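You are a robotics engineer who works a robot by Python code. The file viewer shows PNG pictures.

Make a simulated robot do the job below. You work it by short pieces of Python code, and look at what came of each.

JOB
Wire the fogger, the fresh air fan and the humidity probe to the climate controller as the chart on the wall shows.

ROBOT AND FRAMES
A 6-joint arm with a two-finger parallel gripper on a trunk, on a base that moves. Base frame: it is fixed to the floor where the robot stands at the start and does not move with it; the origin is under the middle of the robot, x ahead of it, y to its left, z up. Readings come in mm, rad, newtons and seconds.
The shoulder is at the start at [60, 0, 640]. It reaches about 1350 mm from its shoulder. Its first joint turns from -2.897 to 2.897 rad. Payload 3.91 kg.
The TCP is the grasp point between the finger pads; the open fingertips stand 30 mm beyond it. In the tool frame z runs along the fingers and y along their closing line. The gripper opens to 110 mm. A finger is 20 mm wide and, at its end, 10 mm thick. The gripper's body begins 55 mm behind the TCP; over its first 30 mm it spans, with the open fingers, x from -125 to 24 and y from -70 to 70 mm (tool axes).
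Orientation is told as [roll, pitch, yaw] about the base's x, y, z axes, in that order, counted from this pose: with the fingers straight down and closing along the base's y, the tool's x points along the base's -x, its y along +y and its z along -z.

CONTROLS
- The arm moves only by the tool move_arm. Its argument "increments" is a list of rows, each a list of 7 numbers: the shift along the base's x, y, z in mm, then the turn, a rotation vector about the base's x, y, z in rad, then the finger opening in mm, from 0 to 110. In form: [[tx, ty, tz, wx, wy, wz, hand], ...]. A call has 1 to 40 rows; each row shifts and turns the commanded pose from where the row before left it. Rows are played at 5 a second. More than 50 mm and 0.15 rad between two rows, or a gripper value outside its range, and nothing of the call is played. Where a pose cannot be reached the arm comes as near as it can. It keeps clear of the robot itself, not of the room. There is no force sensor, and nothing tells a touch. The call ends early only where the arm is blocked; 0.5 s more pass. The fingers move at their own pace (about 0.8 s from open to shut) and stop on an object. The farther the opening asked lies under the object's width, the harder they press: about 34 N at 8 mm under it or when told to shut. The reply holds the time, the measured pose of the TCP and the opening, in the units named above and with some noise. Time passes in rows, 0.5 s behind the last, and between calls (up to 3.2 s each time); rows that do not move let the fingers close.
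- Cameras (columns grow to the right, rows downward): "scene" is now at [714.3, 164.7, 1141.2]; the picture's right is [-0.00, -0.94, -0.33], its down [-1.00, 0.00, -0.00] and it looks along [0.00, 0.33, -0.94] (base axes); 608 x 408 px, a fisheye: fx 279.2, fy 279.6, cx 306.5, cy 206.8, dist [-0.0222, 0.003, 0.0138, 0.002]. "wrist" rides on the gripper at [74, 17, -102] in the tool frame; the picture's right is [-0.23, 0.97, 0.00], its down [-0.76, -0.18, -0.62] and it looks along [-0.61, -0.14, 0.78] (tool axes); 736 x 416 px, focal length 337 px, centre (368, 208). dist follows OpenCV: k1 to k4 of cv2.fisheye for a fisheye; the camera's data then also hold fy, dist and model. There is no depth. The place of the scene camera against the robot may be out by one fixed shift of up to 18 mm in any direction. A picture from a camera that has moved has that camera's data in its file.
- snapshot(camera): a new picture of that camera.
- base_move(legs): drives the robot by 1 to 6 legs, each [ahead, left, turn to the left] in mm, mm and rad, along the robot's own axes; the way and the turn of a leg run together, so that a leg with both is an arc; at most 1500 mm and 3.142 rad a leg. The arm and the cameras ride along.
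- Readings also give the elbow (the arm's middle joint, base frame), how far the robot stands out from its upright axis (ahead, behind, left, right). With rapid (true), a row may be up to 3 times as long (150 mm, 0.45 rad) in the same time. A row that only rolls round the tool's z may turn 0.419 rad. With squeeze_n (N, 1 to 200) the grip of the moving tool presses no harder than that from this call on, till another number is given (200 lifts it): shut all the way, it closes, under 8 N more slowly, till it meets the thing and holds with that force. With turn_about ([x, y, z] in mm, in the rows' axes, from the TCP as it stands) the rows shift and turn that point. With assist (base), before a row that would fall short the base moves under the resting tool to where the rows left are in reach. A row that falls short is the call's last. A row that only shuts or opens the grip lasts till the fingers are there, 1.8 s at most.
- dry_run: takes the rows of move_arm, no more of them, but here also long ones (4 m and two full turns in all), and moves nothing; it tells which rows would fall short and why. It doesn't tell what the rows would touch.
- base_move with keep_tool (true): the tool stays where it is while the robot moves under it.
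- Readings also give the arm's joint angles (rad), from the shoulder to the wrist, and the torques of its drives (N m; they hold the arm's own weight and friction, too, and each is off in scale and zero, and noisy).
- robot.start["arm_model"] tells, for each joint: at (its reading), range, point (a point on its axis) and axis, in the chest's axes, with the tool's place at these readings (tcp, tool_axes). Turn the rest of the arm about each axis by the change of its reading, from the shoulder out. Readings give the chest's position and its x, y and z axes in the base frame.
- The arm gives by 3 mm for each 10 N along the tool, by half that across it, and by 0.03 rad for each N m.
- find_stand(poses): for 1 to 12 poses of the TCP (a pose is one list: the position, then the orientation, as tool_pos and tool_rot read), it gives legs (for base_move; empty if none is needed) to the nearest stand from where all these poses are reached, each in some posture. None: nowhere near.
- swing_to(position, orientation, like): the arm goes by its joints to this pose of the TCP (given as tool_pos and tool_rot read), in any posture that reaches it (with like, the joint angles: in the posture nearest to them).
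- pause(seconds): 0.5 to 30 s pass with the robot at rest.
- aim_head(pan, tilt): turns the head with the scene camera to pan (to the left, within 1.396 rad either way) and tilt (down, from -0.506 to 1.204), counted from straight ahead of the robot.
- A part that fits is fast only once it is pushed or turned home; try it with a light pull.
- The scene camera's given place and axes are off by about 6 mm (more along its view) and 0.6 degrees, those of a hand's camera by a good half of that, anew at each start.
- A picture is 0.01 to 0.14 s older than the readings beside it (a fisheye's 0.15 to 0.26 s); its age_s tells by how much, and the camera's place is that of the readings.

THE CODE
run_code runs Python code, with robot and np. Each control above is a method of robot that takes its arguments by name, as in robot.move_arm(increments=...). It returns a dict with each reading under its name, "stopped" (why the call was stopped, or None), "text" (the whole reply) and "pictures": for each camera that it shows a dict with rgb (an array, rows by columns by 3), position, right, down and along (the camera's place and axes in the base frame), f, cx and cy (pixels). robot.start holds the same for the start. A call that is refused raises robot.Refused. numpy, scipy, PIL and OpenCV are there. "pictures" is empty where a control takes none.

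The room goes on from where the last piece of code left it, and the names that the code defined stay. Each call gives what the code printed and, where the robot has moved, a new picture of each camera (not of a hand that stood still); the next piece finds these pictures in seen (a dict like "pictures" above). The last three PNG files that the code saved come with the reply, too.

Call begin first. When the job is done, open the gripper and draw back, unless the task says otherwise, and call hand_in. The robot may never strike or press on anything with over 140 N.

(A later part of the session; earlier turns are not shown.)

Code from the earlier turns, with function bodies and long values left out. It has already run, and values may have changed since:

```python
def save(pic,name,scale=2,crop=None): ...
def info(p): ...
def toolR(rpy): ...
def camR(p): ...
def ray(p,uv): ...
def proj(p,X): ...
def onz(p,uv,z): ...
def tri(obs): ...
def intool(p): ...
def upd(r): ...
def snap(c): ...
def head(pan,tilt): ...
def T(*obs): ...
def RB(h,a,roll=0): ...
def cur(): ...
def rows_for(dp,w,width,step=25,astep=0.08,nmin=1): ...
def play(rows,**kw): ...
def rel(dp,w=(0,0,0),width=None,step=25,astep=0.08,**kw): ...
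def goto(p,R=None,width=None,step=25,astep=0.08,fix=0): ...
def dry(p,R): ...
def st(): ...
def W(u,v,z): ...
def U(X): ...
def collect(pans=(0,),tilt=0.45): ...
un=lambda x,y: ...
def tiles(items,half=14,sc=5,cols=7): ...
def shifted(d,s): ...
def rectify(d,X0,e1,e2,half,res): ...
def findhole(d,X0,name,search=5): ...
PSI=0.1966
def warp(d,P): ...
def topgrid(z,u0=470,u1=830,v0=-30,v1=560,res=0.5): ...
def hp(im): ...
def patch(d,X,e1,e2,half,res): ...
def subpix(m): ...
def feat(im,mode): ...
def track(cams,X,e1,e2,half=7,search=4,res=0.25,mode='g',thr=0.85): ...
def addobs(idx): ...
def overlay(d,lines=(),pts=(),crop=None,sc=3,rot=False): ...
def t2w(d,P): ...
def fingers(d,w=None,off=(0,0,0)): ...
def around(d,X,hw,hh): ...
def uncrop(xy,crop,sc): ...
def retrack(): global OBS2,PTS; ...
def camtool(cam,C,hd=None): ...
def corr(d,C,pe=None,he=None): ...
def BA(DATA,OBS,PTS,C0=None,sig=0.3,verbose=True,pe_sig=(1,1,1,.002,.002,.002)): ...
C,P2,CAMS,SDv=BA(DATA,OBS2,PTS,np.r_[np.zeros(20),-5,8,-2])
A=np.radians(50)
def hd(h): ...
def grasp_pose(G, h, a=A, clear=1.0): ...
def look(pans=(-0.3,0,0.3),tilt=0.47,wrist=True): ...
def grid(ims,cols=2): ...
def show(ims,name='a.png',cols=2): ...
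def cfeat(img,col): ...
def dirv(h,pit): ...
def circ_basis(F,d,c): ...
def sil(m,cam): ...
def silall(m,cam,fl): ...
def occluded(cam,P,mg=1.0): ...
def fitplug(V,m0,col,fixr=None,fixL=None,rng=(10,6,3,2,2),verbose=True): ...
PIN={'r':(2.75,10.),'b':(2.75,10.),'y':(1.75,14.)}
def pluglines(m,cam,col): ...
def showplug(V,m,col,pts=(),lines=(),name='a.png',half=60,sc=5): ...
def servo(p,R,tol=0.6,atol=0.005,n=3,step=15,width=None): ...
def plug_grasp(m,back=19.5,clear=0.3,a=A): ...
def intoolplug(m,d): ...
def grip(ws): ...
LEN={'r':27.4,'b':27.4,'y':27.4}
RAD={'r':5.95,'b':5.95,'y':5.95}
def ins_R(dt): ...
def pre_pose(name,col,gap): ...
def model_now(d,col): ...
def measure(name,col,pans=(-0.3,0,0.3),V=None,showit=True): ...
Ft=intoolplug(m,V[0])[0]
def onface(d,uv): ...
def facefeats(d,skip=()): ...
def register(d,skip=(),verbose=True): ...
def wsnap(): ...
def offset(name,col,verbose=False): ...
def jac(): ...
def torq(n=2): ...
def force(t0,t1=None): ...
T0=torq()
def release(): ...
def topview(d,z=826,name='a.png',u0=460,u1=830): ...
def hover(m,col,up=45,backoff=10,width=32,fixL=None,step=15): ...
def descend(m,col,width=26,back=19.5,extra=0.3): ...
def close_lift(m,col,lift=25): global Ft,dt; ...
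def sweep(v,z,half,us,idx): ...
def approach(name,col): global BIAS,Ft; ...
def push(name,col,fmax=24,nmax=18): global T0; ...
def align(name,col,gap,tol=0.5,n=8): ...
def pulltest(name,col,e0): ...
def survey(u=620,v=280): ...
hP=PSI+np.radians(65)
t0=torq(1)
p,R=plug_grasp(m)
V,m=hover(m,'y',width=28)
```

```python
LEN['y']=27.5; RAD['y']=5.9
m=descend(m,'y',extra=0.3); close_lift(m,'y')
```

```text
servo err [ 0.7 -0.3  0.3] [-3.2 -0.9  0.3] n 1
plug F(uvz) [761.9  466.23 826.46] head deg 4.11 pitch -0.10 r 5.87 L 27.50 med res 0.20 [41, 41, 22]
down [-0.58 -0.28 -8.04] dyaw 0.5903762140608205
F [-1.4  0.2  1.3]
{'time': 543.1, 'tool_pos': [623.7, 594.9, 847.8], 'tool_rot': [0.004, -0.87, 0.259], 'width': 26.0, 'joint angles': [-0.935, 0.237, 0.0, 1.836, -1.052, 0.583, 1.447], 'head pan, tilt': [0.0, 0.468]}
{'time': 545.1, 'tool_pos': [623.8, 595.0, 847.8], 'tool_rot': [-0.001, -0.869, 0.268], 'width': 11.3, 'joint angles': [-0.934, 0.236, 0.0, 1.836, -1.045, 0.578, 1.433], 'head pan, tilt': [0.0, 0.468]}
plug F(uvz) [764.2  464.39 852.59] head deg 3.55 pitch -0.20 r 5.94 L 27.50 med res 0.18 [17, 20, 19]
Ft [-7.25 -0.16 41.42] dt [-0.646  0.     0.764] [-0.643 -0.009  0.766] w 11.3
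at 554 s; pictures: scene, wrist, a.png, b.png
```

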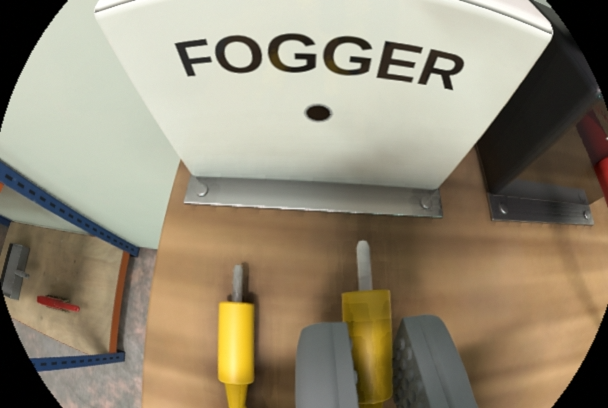

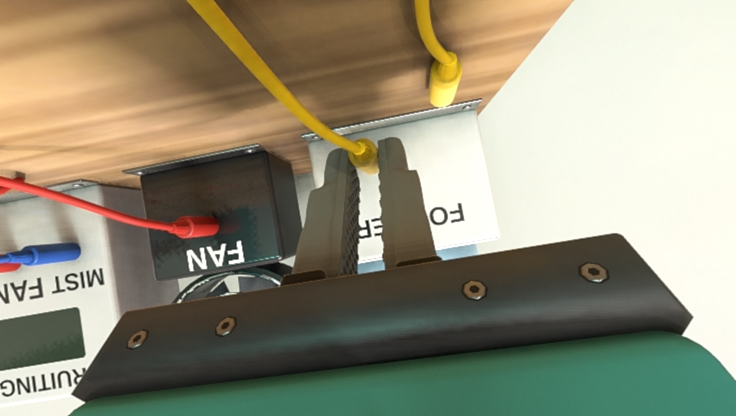

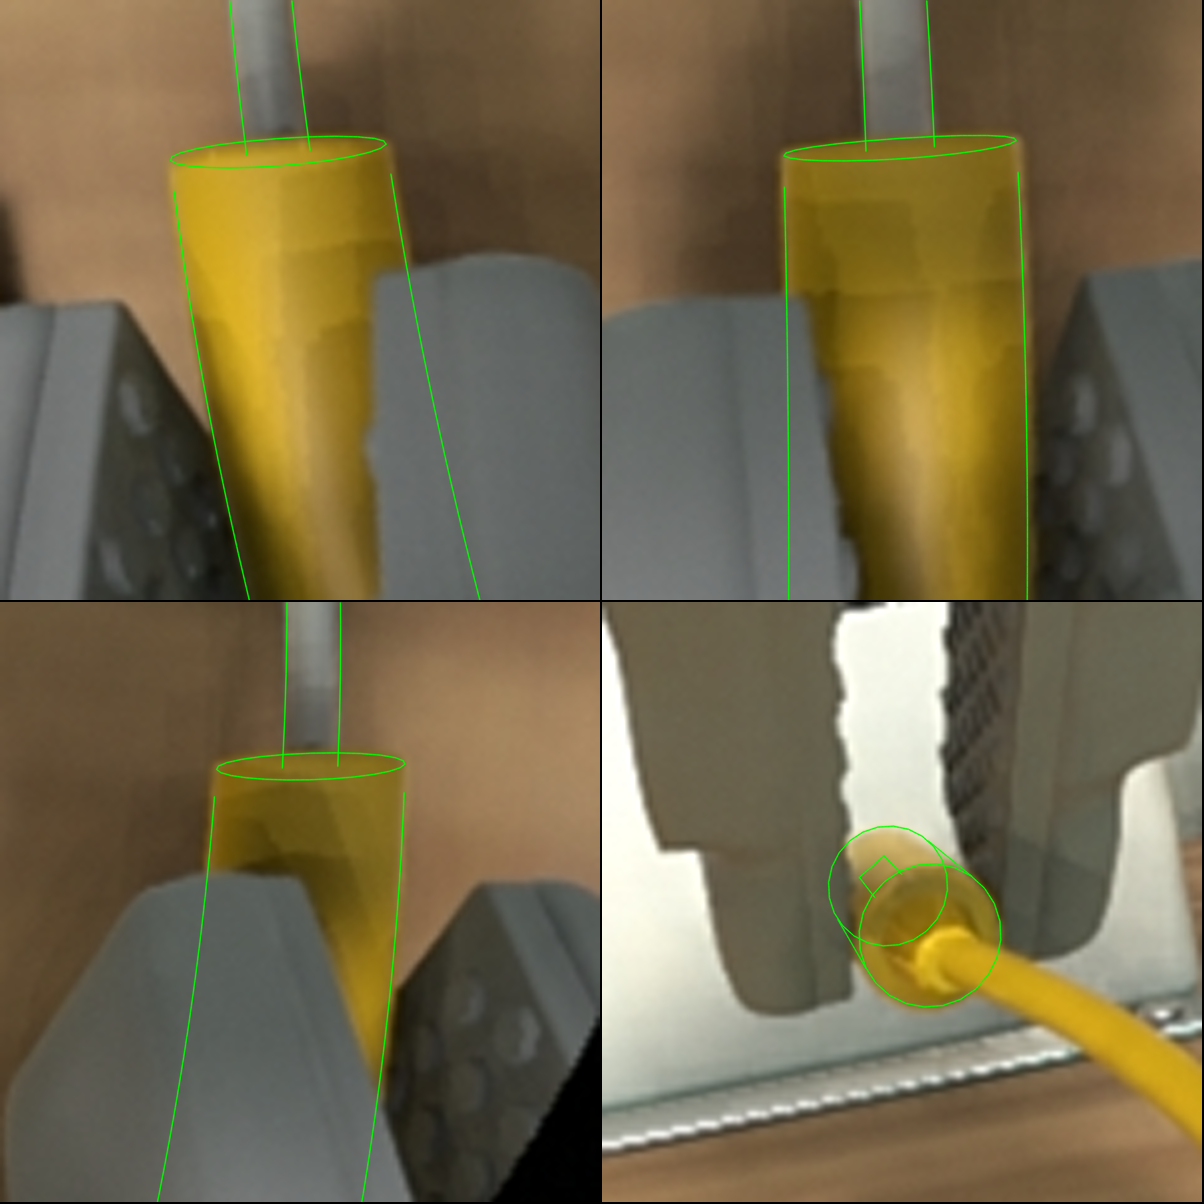

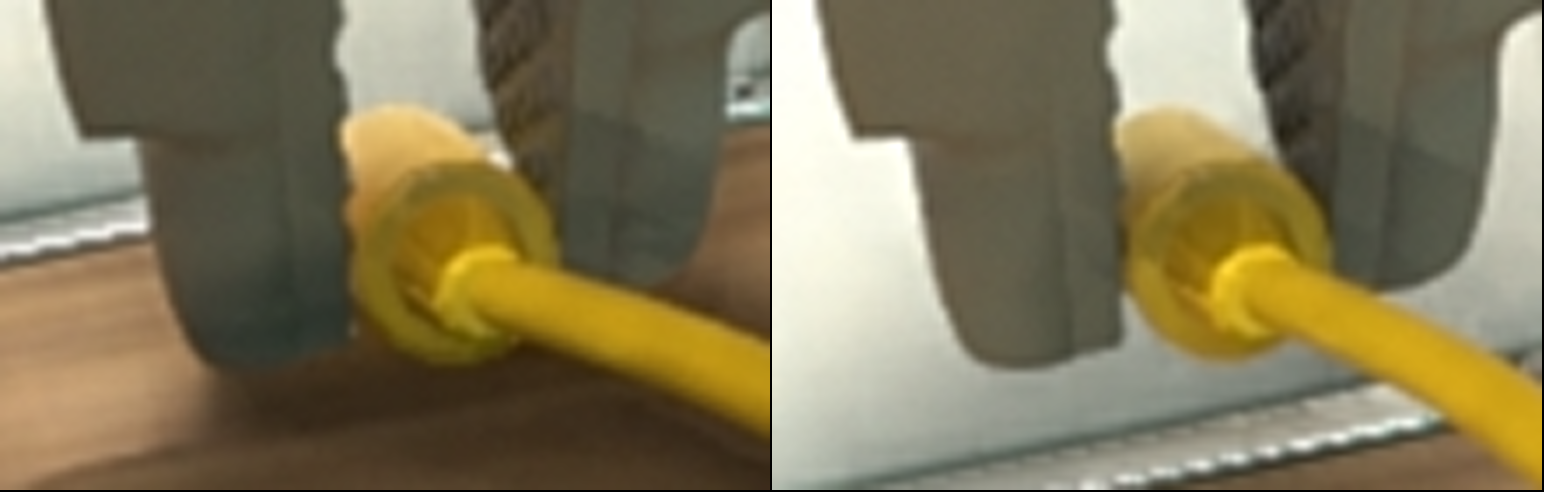

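```python
rel(W(-20,0,50),step=12)
goto(W(680,460,1060),RB(PSI,A),step=15); a1=snap('scene')
goto(W(665,330,1060),RB(PSI,A),step=15); a2=snap('scene')
goto(W(655,200,1000),RB(PSI,A),step=15); a3=snap('scene')
goto(W(665,130,925),RB(PSI,A),step=12); st()
head(0.9,0.3); upd(robot.pause(seconds=0.5)); a4=snap('scene'); head(0,0.47)
show([a['rgb'] for a in (a1,a2,a3,a4)])
```

```text
{'time': 568.0, 'tool_pos': [629.9, 257.5, 925.2], 'tool_rot': [0.003, -0.874, 0.192], 'width': 11.3, 'joint angles': [-0.503, -0.162, 0.0, 2.142, -0.665, 0.386, 0.831], 'head pan, tilt': [0.0, 0.468]}
at 573 s; pictures: scene, wrist, a.png
```

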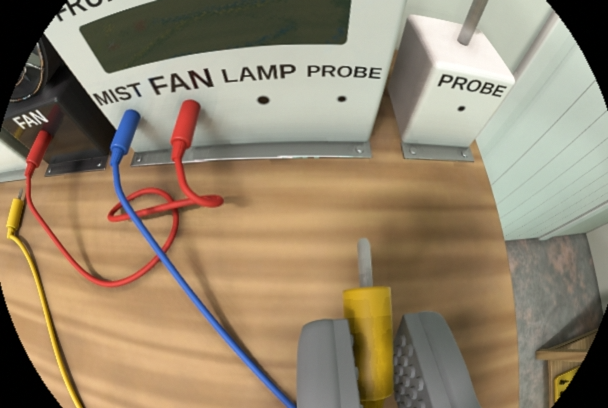

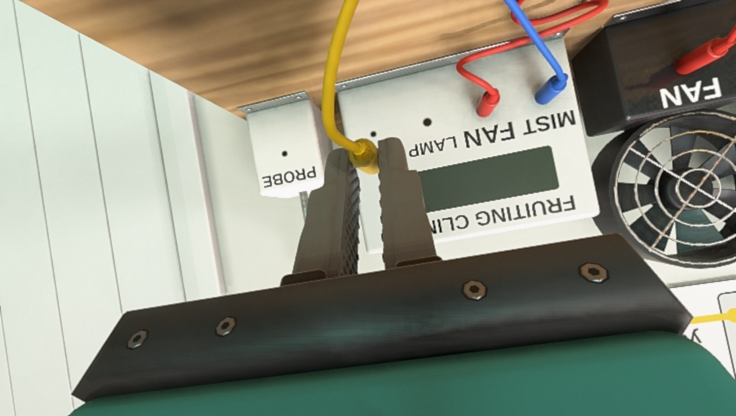

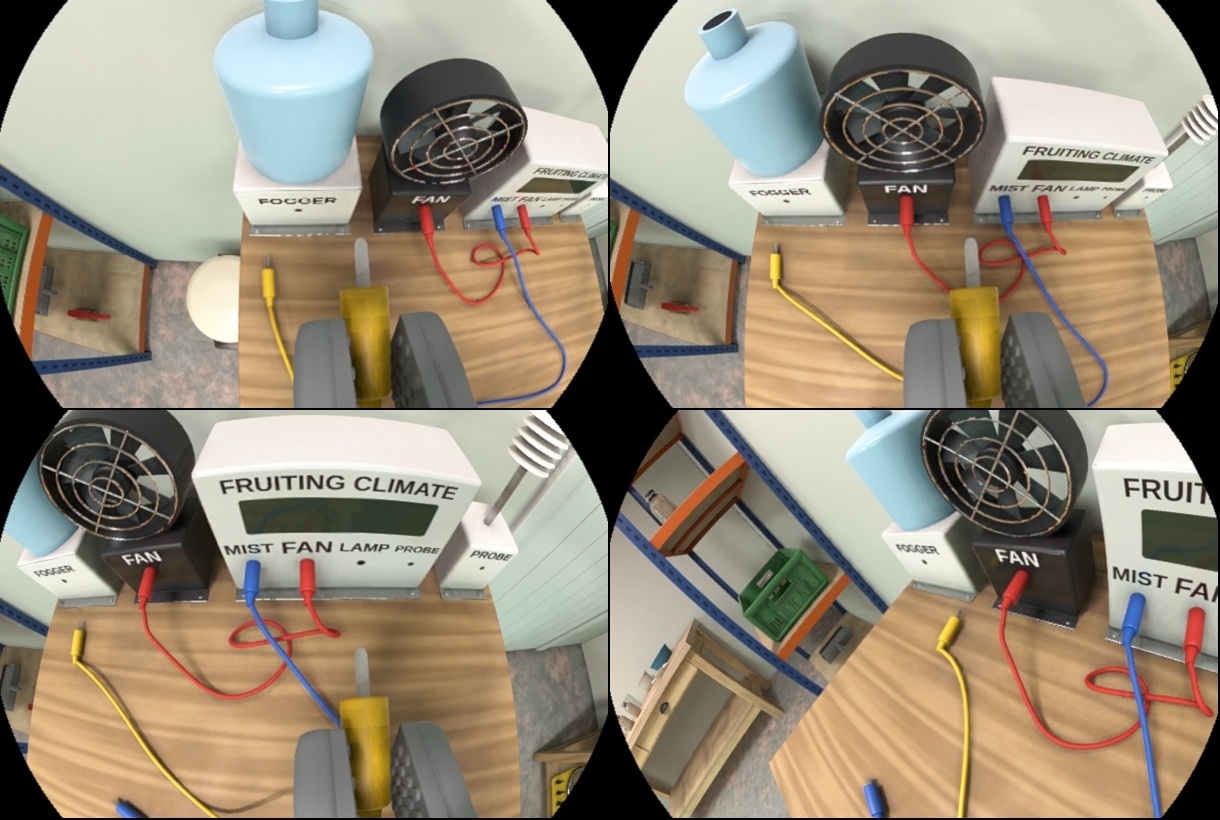

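```python
V,m,e,ew=approach('cPROBE','y')
showplug(V,m,'y',name='b.png',half=70,sc=4)
```

```text
servo err [-0.6  0.2  0.1] [-1.9  1.   3.3] n 1
{'time': 577.5, 'tool_pos': [696.4, 265.7, 884.5], 'tool_rot': [0.003, -0.87, 0.191], 'width': 11.3, 'joint angles': [-0.456, -0.028, 0.0, 2.087, -0.73, 0.3, 0.878], 'head pan, tilt': [0.0, 0.468]}
plug F(uvz) [771.29 124.46 863.44] head deg -0.59 pitch -0.09 r 5.86 L 27.50 med res 0.20 [17, 20, 19]
hole [809.39 123.78 864.2 ] vs map [-0.24 -0.94  0.86] [array([-0.3,  0. ]), array([0.6, 0. ]), array([-0.3, -0.1])] [0.98, 0.97, 0.95]
hole - tip (u,v,z) [24.1  -0.53  0.76]  expected head -0.19 pitch 0.06 F tool [-7.300e+00 -1.000e-02  4.146e+01]
reg ['cLAMP', 'PROBE', 'f4', 'f5', 'f6', 'f7', 'f8', 'f12', 'f13', 'f20', 'f21'] res 0.08 [-0.18  0.6  -0.71] [-0.3 -0.4  0.2]
wrist-based [24.51 -0.29  0.57] head-based [24.1  -0.53  0.76]
at 583 s; pictures: scene, wrist, a.png, b.png
```

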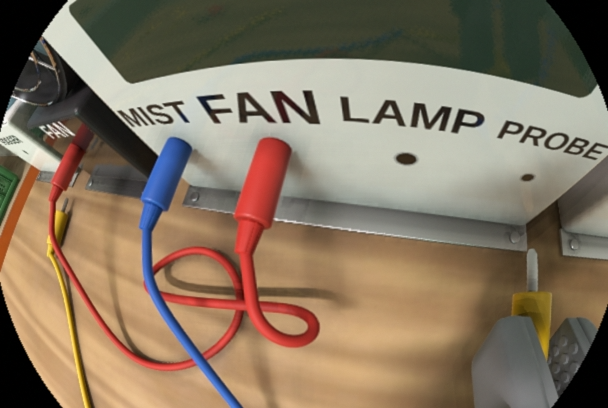

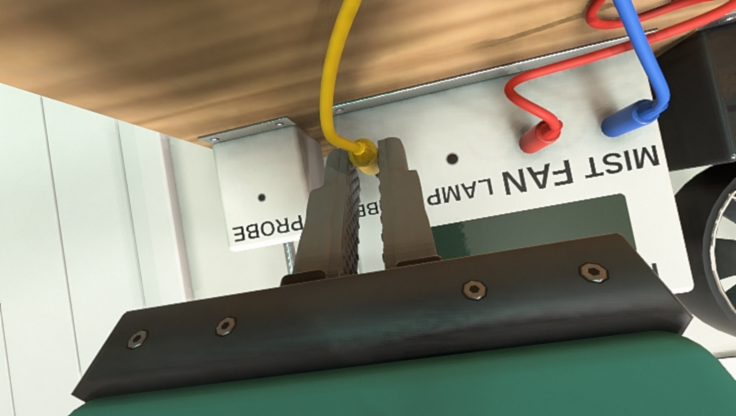

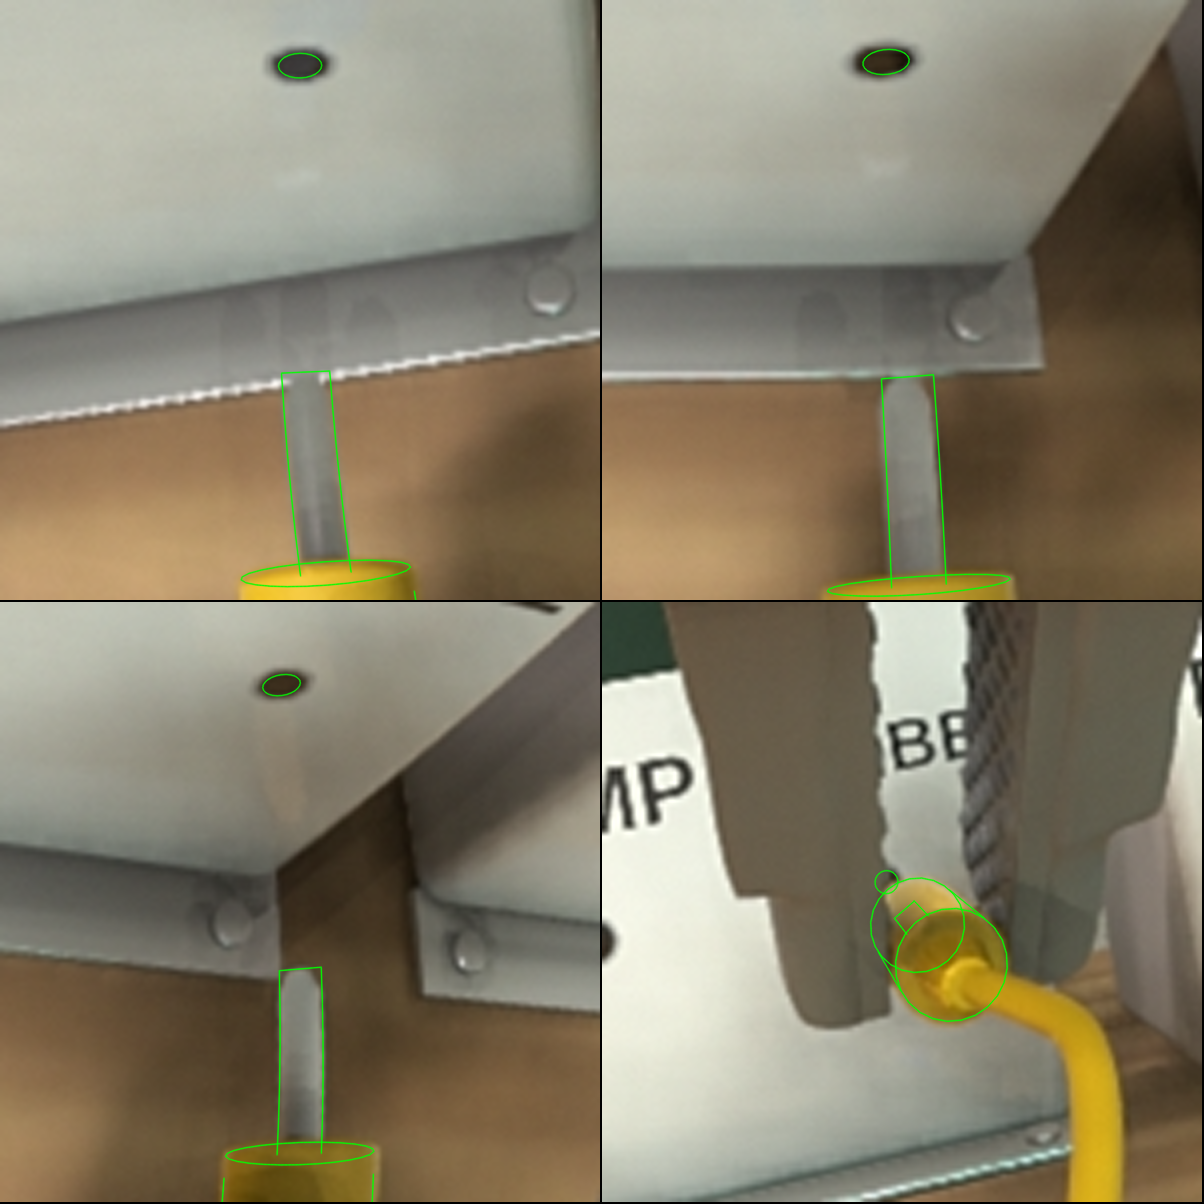

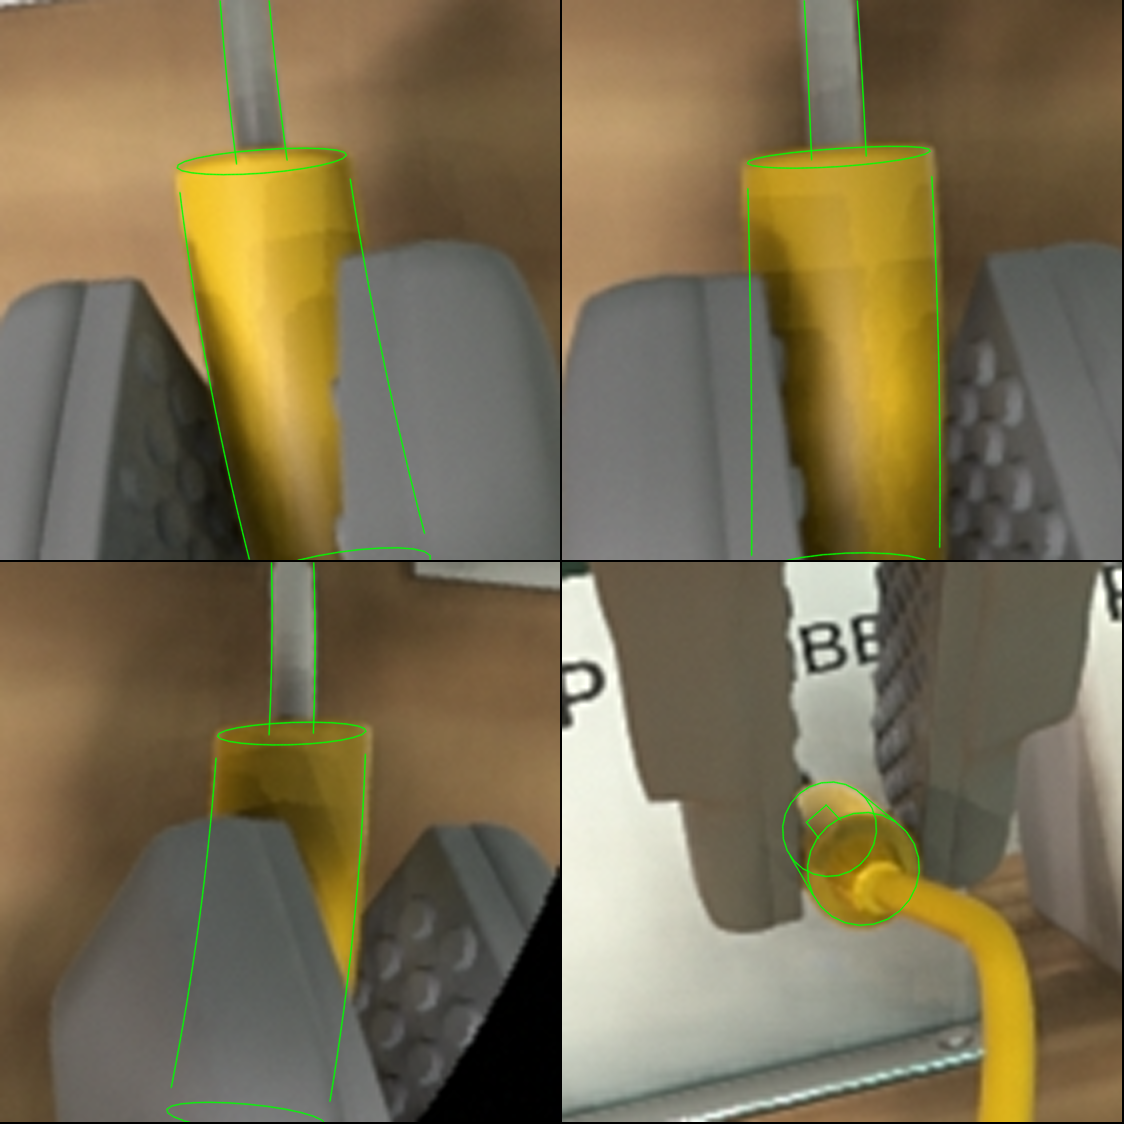

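```python
BIAS=np.array([0,-0.3,0.1])
def creep(name,col):
    t0=torq()
    for i in range(10):
        e,w=offset(name,col); F_=force(t0); lat=np.hypot(e[1],e[2])
        if e[0]<-1.2: return True,t0
        if F_[0]>7: print('blocked',F_); return False,t0
        g=0.6 if e[0]>0 else 0.0
        rel(W(1.0 if (lat<0.55 or e[0]<0) else 0,g*e[1],g*e[2]),step=1)
    return False,t0
def push(name,col,fmax=24,nmax=22,t0=None):
    global T0
    T0=torq() if t0 is None else t0; ims=[]; L=PIN[col][1]; last=99; tot=0; stall=0
    for i in range(nmax):
        s=2 if last>-(L-4) else 1.5
        rel(W(s,0,0),step=1); tot+=s; e,w=offset(name,col); F_=force(T0); print('   cmd',tot,'F',np.round(F_,1))
        ims.append(overlay(corr(dict(snap('scene'),cam='scene'),C),crop=(290,220,440,360),sc=2))
        stall=stall+1 if last-e[0]<0.2 else 0; last=e[0]
        if np.linalg.norm(F_)>fmax: print('force limit'); break
        if e[0]<-(L-0.9) and stall>=2 and F_[0]>14: print('home'); break
        if e[0]>-1.5 and F_[0]>10: print('blocked at the mouth'); break
    show(ims,cols=5); return e,F_
head(0,0.47)
rel(W(ew[0]-5,ew[1],ew[2]),step=4)
e=align('cPROBE','y',2.0)
ok,t0=creep('cPROBE','y'); print(ok)
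if ok: e,F_=push('cPROBE','y',t0=t0)
```

```text
e [ 4.7  -0.23  0.6 ] axis deg [-0.23 -0.01] tq [0.35, -24.48, 1.17, -18.96, -0.16, -0.72, -0.02] w 11.3
  e [ 2.86 -0.16 -0.53] axis deg [-0.22 -0.  ] tq [0.71, -25.46, 1.24, -19.24, -0.09, -0.68, 0.07] w 11.3
  e [ 1.86 -0.77 -1.06] axis deg [-0.29  0.05] tq [0.32, -25.77, 0.68, -20.24, -0.34, -0.63, 0.01] w 11.3
  e [ 2.79  0.26 -1.06] axis deg [-0.24 -0.01] tq [0.84, -25.14, 0.52, -19.58, -0.28, -0.68, 0.06] w 11.3
  e [ 2.71  0.36 -0.28] axis deg [-0.25 -0.  ] tq [0.19, -25.3, 0.76, -20.29, -0.21, -0.6, -0.01] w 11.3
  e [ 2.71  0.34 -0.29] axis deg [-0.25 -0.01] tq [-0.17, -25.21, 0.49, -20.19, -0.19, -0.63, -0.02] w 11.3
  e [ 0.92 -0.59  0.5 ] axis deg [-0.25 -0.01] tq [1.03, -24.03, 0.54, -19.85, -0.22, -0.76, -0.02] w 11.3
  e [ 0.96 -0.56  0.51] axis deg [-0.26 -0.02] tq [0.91, -25.42, 0.17, -19.51, -0.29, -0.73, 0.05] w 11.3
  e [ 0.93 -0.57  0.51] axis deg [-0.25 -0.01] tq [0.2, -25.34, 0.25, -19.32, -0.31, -0.55, 0.02] w 11.3
  e [ 1.84  0.24 -0.31] axis deg [-0.21 -0.07] tq [0.39, -25.0, 0.92, -19.99, -0.2, -0.64, 0.2] w 11.3
  e [ 0.02 -0.24 -0.04] axis deg [-0.2  -0.06] tq [0.54, -25.98, 0.09, -20.17, -0.24, -0.58, 0.08] w 11.3
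  e [-1.09 -0.24 -0.06] axis deg [-0.19 -0.06] tq [0.86, -25.17, 0.7, -19.16, -0.16, -0.72, -0.12] w 11.3
  e [-1.06 -0.23 -0.05] axis deg [-0.2  -0.07] tq [0.51, -25.25, 0.77, -19.38, -0.27, -0.66, -0.05] w 11.3
  e [-2.42  0.1  -0.04] axis deg [-0.1   0.21] tq [2.42, -22.16, 0.45, -18.19, -0.1, -0.1, 0.0] w 11.3
True
  e [-4.37  0.13 -0.04] axis deg [-0.04  0.21] tq [2.69, -21.2, 0.84, -18.14, -0.28, -0.15, 0.03] w 11.3
   cmd 2 F [ 4.4 -1.9 -3.9]
  e [-7.46  0.14  0.07] axis deg [-0.09  0.2 ] tq [2.83, -21.18, 0.46, -18.34, -0.25, -0.22, 0.09] w 11.3
   cmd 4 F [ 4.7 -1.8 -3.8]
  e [-8.27  0.33  0.45] axis deg [0.05 0.05] tq [4.55, -21.1, 0.88, -18.22, -0.24, -0.13, 0.06] w 11.3
   cmd 6 F [ 5.7 -3.  -4. ]
  e [-9.21  0.34  0.47] axis deg [ 0.04 -0.23] tq [4.84, -21.64, 0.79, -21.06, -0.5, -0.61, -0.06] w 11.3
   cmd 8 F [ 9.  -3.5 -2. ]
  e [-11.65   0.35   0.43] axis deg [ 0.07 -0.13] tq [4.96, -22.38, 0.13, -20.38, -0.49, -0.51, 0.11] w 11.3
   cmd 10 F [ 7.4 -3.7 -1.8]
  e [-13.03   0.29   0.45] axis deg [-0.11 -0.28] tq [3.48, -22.56, 1.09, -21.11, -0.42, -0.73, 0.07] w 11.3
   cmd 11.5 F [ 7.1 -2.3 -1.2]
  e [-13.77   0.27   0.49] axis deg [-0.14 -0.27] tq [3.6, -20.34, 0.87, -20.24, -0.56, -0.72, 0.12] w 11.3
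   cmd 13.0 F [ 9.8 -2.3 -3.5]
  e [-13.81   0.27   0.5 ] axis deg [-0.15 -0.3 ] tq [4.31, -20.15, 0.2, -21.08, -0.54, -1.32, -0.1] w 11.3
   cmd 14.5 F [12.7 -1.3 -3.3]
  e [-13.91   0.23   0.57] axis deg [-0.03 -0.52] tq [5.35, -18.01, 0.52, -22.61, -0.83, -1.55, -0.02] w 11.3
   cmd 16.0 F [18.4 -2.7 -4.2]
home
at 612 s; pictures: scene, wrist, a.png
```

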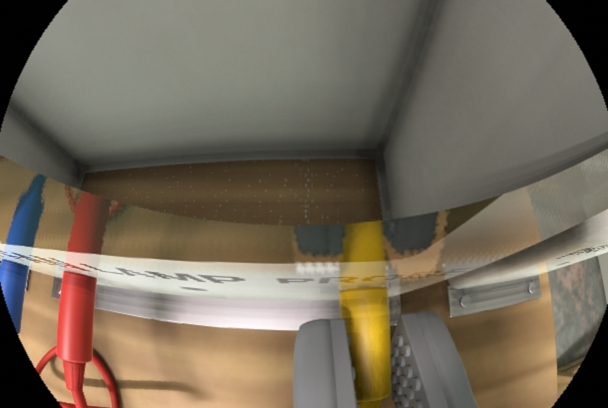

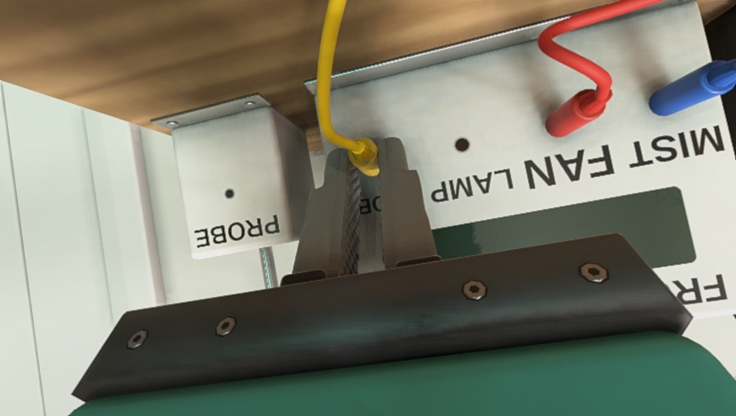

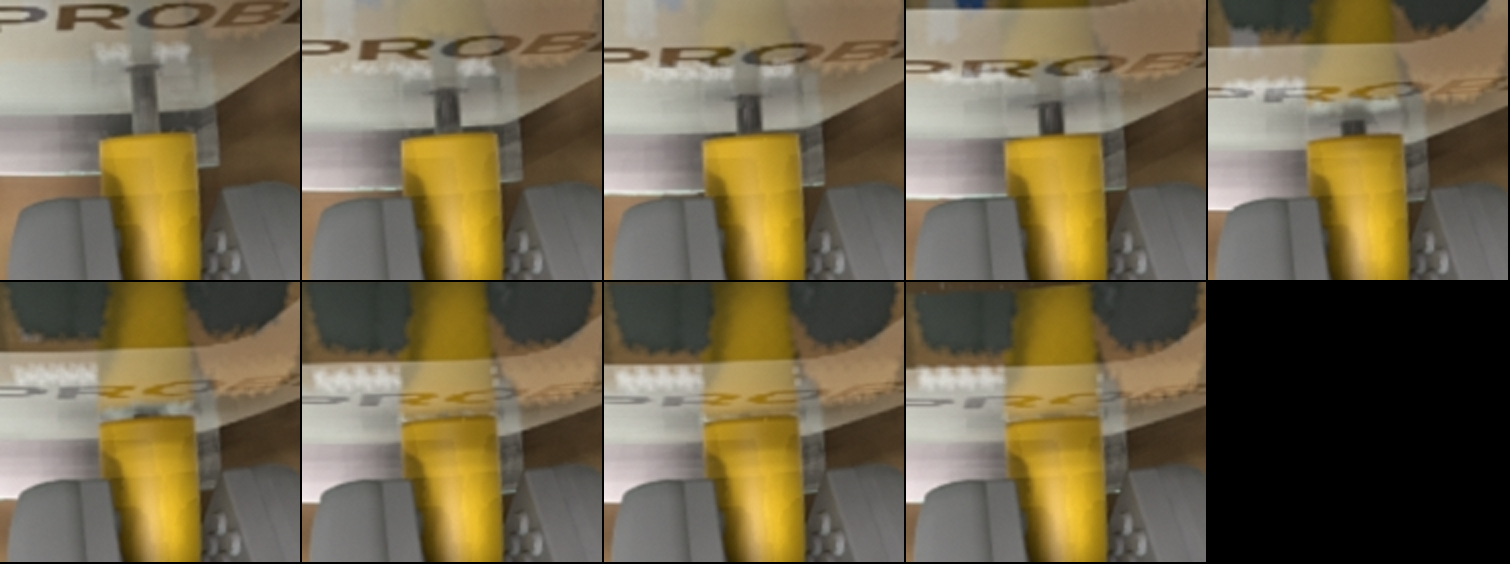

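```python
ims=[overlay(corr(dict(snap('scene'),cam='scene'),C),crop=(320,260,410,330),sc=8)]
rel(W(1.2,0,0),step=1); e,w=offset('cPROBE','y'); print(np.round(force(T0,torq()),1))
ims.append(overlay(corr(dict(snap('scene'),cam='scene'),C),crop=(320,260,410,330),sc=8))
ok=pulltest('cPROBE','y',e[0]); print(ok)
ims.append(overlay(corr(dict(snap('scene'),cam='scene'),C),crop=(320,260,410,330),sc=8))
show(ims,'b.png')
if ok:
    release(); V=survey(600,290)
```

```text
e [-14.13   0.14   0.83] axis deg [-0.17 -0.72] tq [5.05, -18.53, 0.62, -24.77, -0.91, -2.31, 0.01] w 11.3
[21.2 -0.3 -3.4]
  e [-14.28   0.12   0.81] axis deg [-0.04 -0.37] tq [4.97, -21.62, 0.35, -21.29, -0.64, -0.81, 0.15] w 11.3
   F [ 9.1 -3.3 -1.2]
  e [-14.29   0.13   0.78] axis deg [-0.11 -0.13] tq [2.62, -22.5, 0.89, -19.7, -0.15, -0.8, -0.21] w 11.3
   F [ 5.4 -1.1 -1. ]
  e [-14.22   0.13   0.76] axis deg [-0.13  0.13] tq [1.38, -25.59, 0.55, -16.55, -0.21, 0.16, 0.15] w 11.3
   F [-3.3 -1.8 -1.9]
  e [-14.2    0.13   0.77] axis deg [-0.12 -0.14] tq [2.59, -23.45, 0.27, -19.96, -0.4, -0.84, 0.12] w 11.3
   F [ 4.9 -0.9 -1.1]
True
at 636 s; pictures: scene, wrist, b.png, a.png
```

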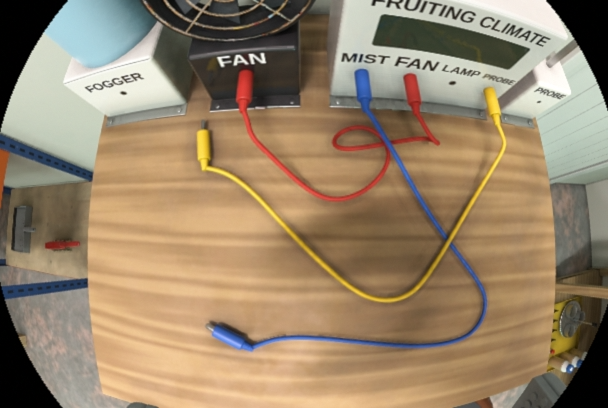

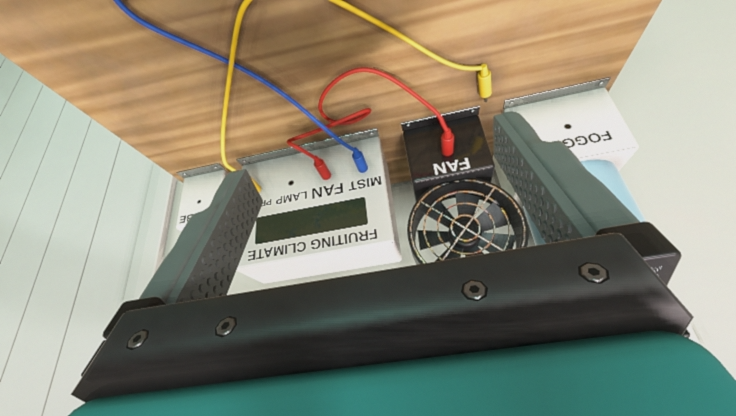

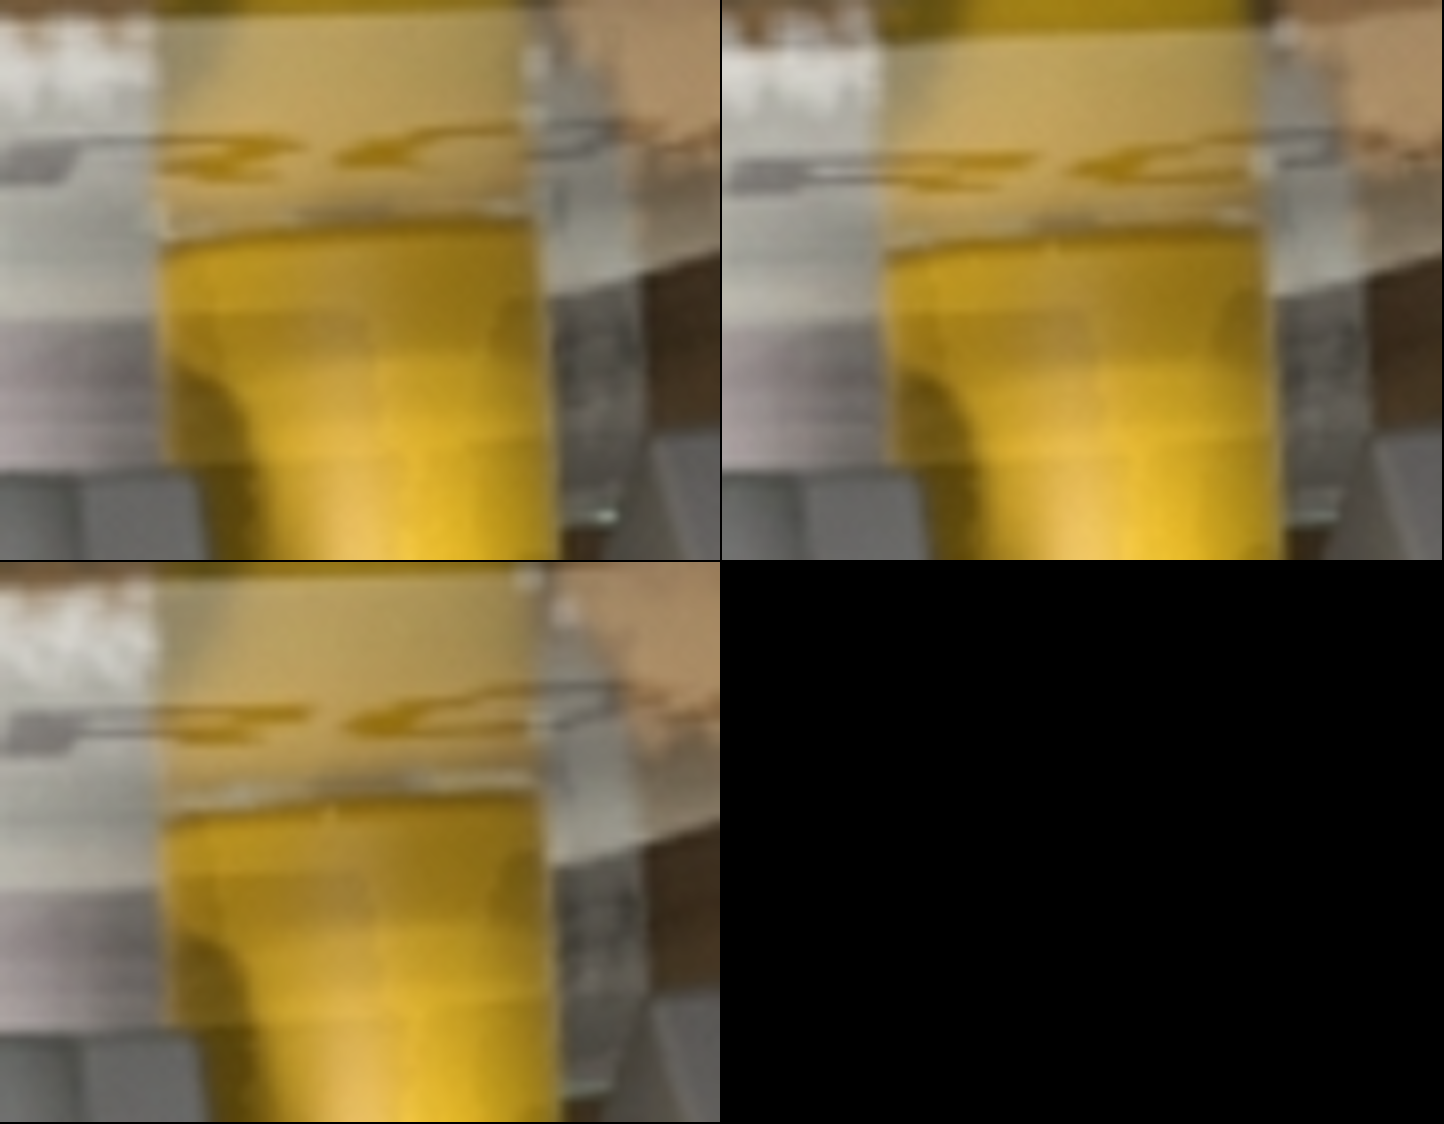

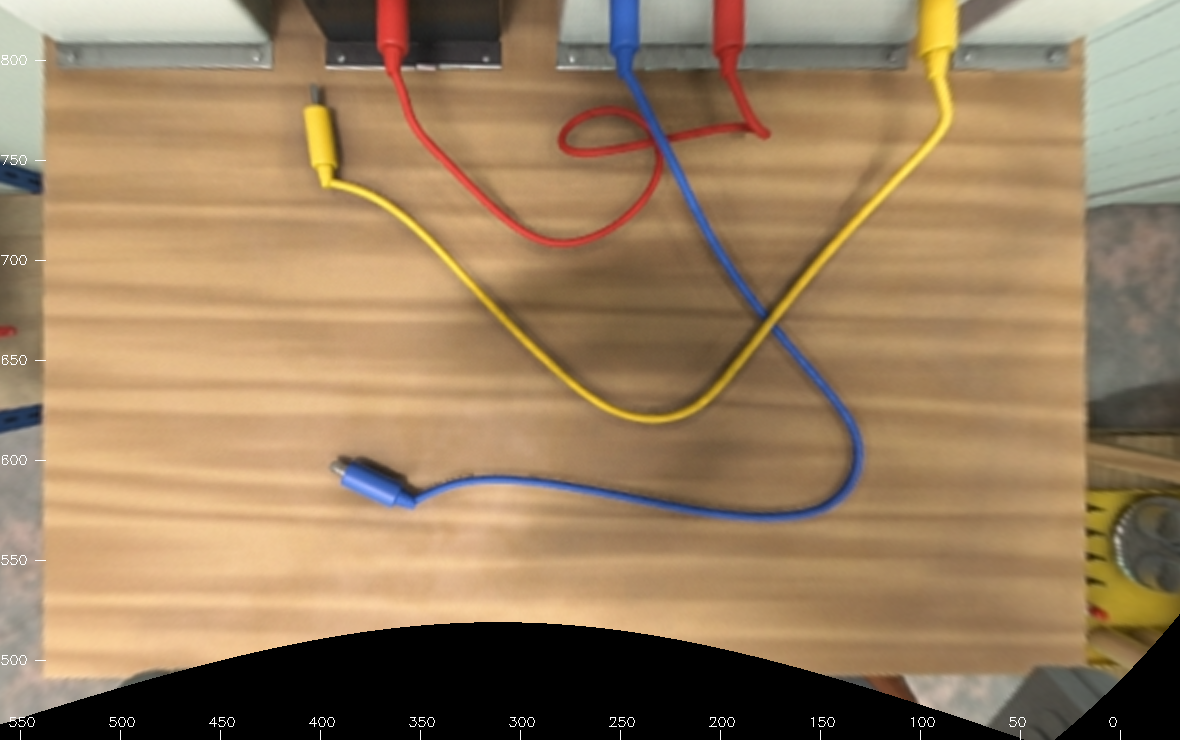

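```python
head(0,0.47)
m=np.r_[W(777,402,826.0),PSI+np.radians(6),0,5.9,27.5]
p,R=plug_grasp(m); print(dry(p,R)); goto(p+[0,0,100]-30*hd(m[3]),R,step=20,width=26); st()
V,m=hover(m,'y',width=26,fixL=27.5); st()
showplug(V,m,'y',half=75,sc=4)
```

```text
every row is in reach
{'time': 639.6, 'tool_pos': [619.4, 526.7, 946.9], 'tool_rot': [-0.008, -0.864, 0.312], 'width': 25.6, 'joint angles': [-0.866, 0.089, 0.0, 1.829, -0.81, 0.599, 1.098], 'head pan, tilt': [0.0, 0.468]}
plug F(uvz) [773.29 400.18 825.84] head deg 8.14 pitch 0.72 r 5.78 L 27.50 med res 0.11 [29, 41, 20]
{'time': 646.8, 'tool_pos': [639.9, 531.9, 892.7], 'tool_rot': [0.005, -0.872, 0.301], 'width': 25.6, 'joint angles': [-0.846, 0.143, 0.0, 1.869, -0.922, 0.515, 1.223], 'head pan, tilt': [0.3, 0.468]}
at 647 s; pictures: scene, wrist, a.png
```

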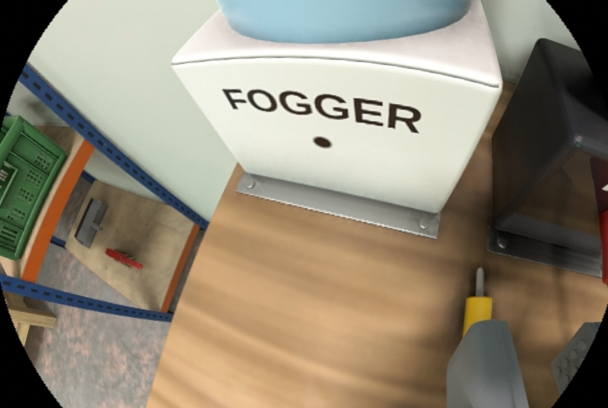

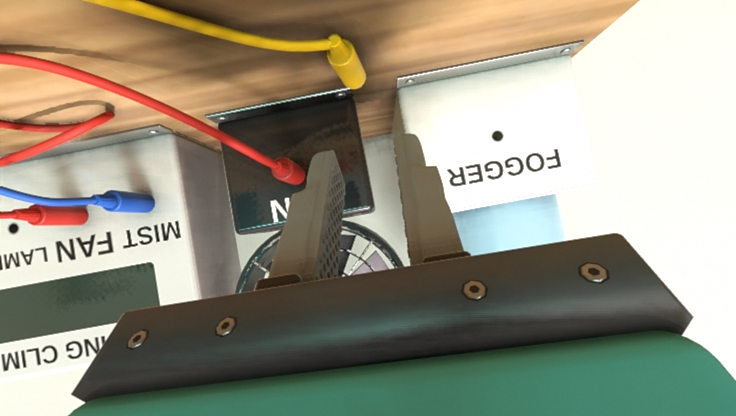

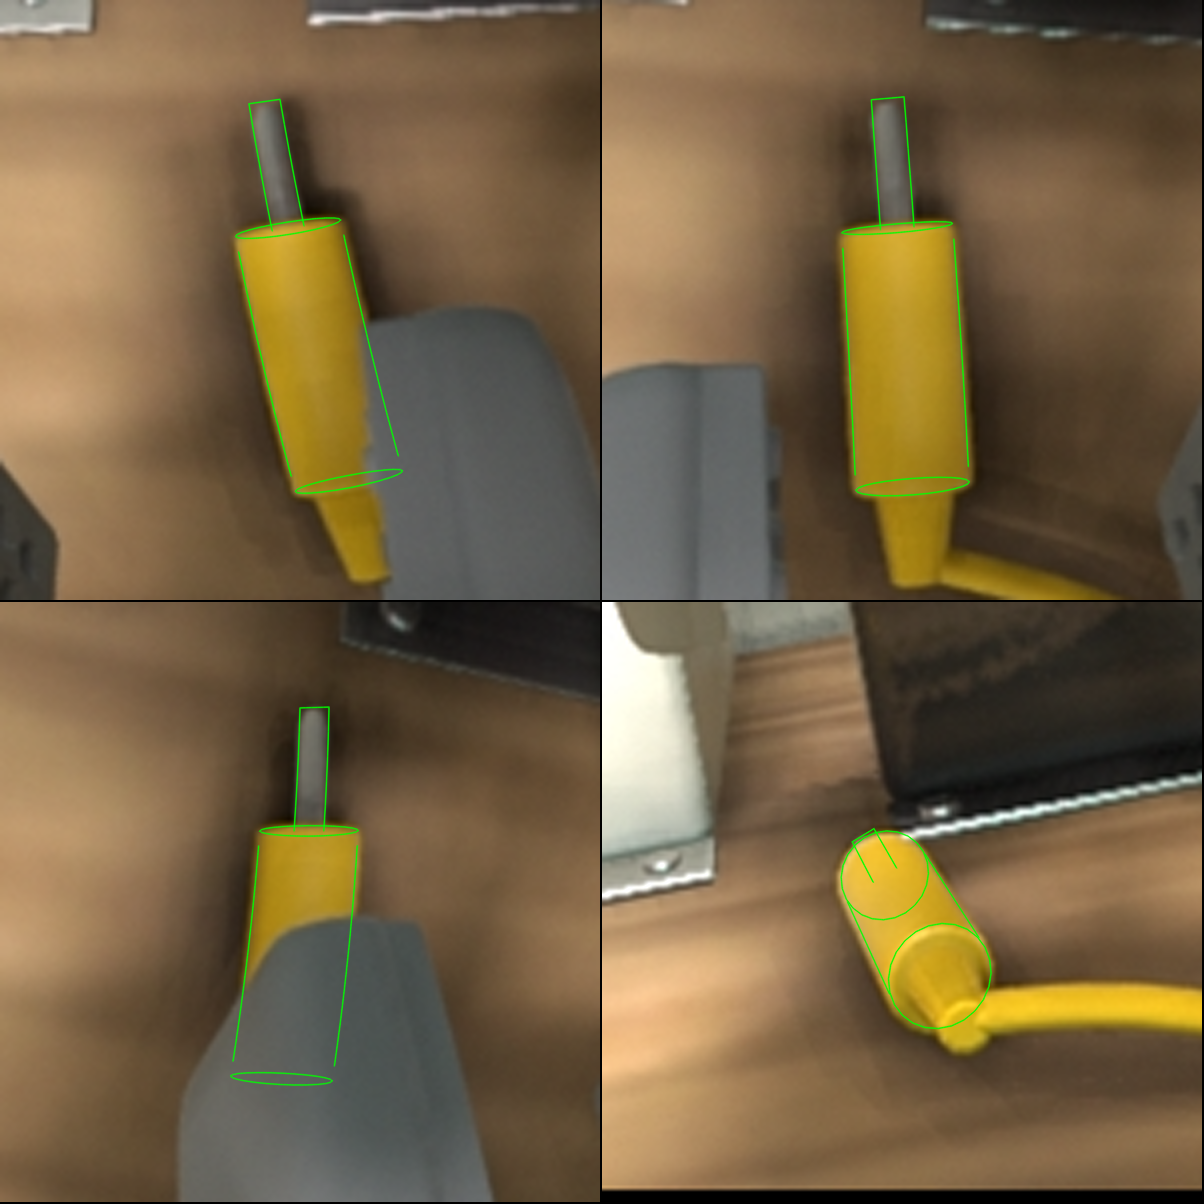

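```python
m=descend(m,'y',back=19,extra=0.8); close_lift(m,'y')
```

```text
servo err [1.2 0.2 0.6] [-4.7  5.7 -0. ] n 1
plug F(uvz) [774.03 400.74 826.54] head deg 8.29 pitch -0.36 r 5.93 L 27.50 med res 0.21 [41, 41, 23]
down [ 1.92  0.25 -8.43] dyaw -0.4450009644605028
F [ 1.5 -0.  -3. ]
{'time': 657.6, 'tool_pos': [645.6, 531.1, 847.0], 'tool_rot': [-0.005, -0.879, 0.346], 'width': 25.7, 'joint angles': [-0.833, 0.175, 0.0, 1.923, -1.056, 0.433, 1.339], 'head pan, tilt': [0.0, 0.468]}
{'time': 659.0, 'tool_pos': [645.8, 531.1, 846.9], 'tool_rot': [-0.001, -0.885, 0.346], 'width': 10.5, 'joint angles': [-0.831, 0.173, 0.0, 1.927, -1.066, 0.424, 1.349], 'head pan, tilt': [0.0, 0.468]}
plug F(uvz) [775.15 400.42 848.63] head deg 8.56 pitch -0.19 r 5.93 L 27.50 med res 0.20 [18, 17, 19]
Ft [-7.690e+00 -1.000e-02  4.221e+01] dt [-0.633  0.     0.774] [-0.635 -0.001  0.773] w 10.5
at 668 s; pictures: scene, wrist, a.png, b.png
```

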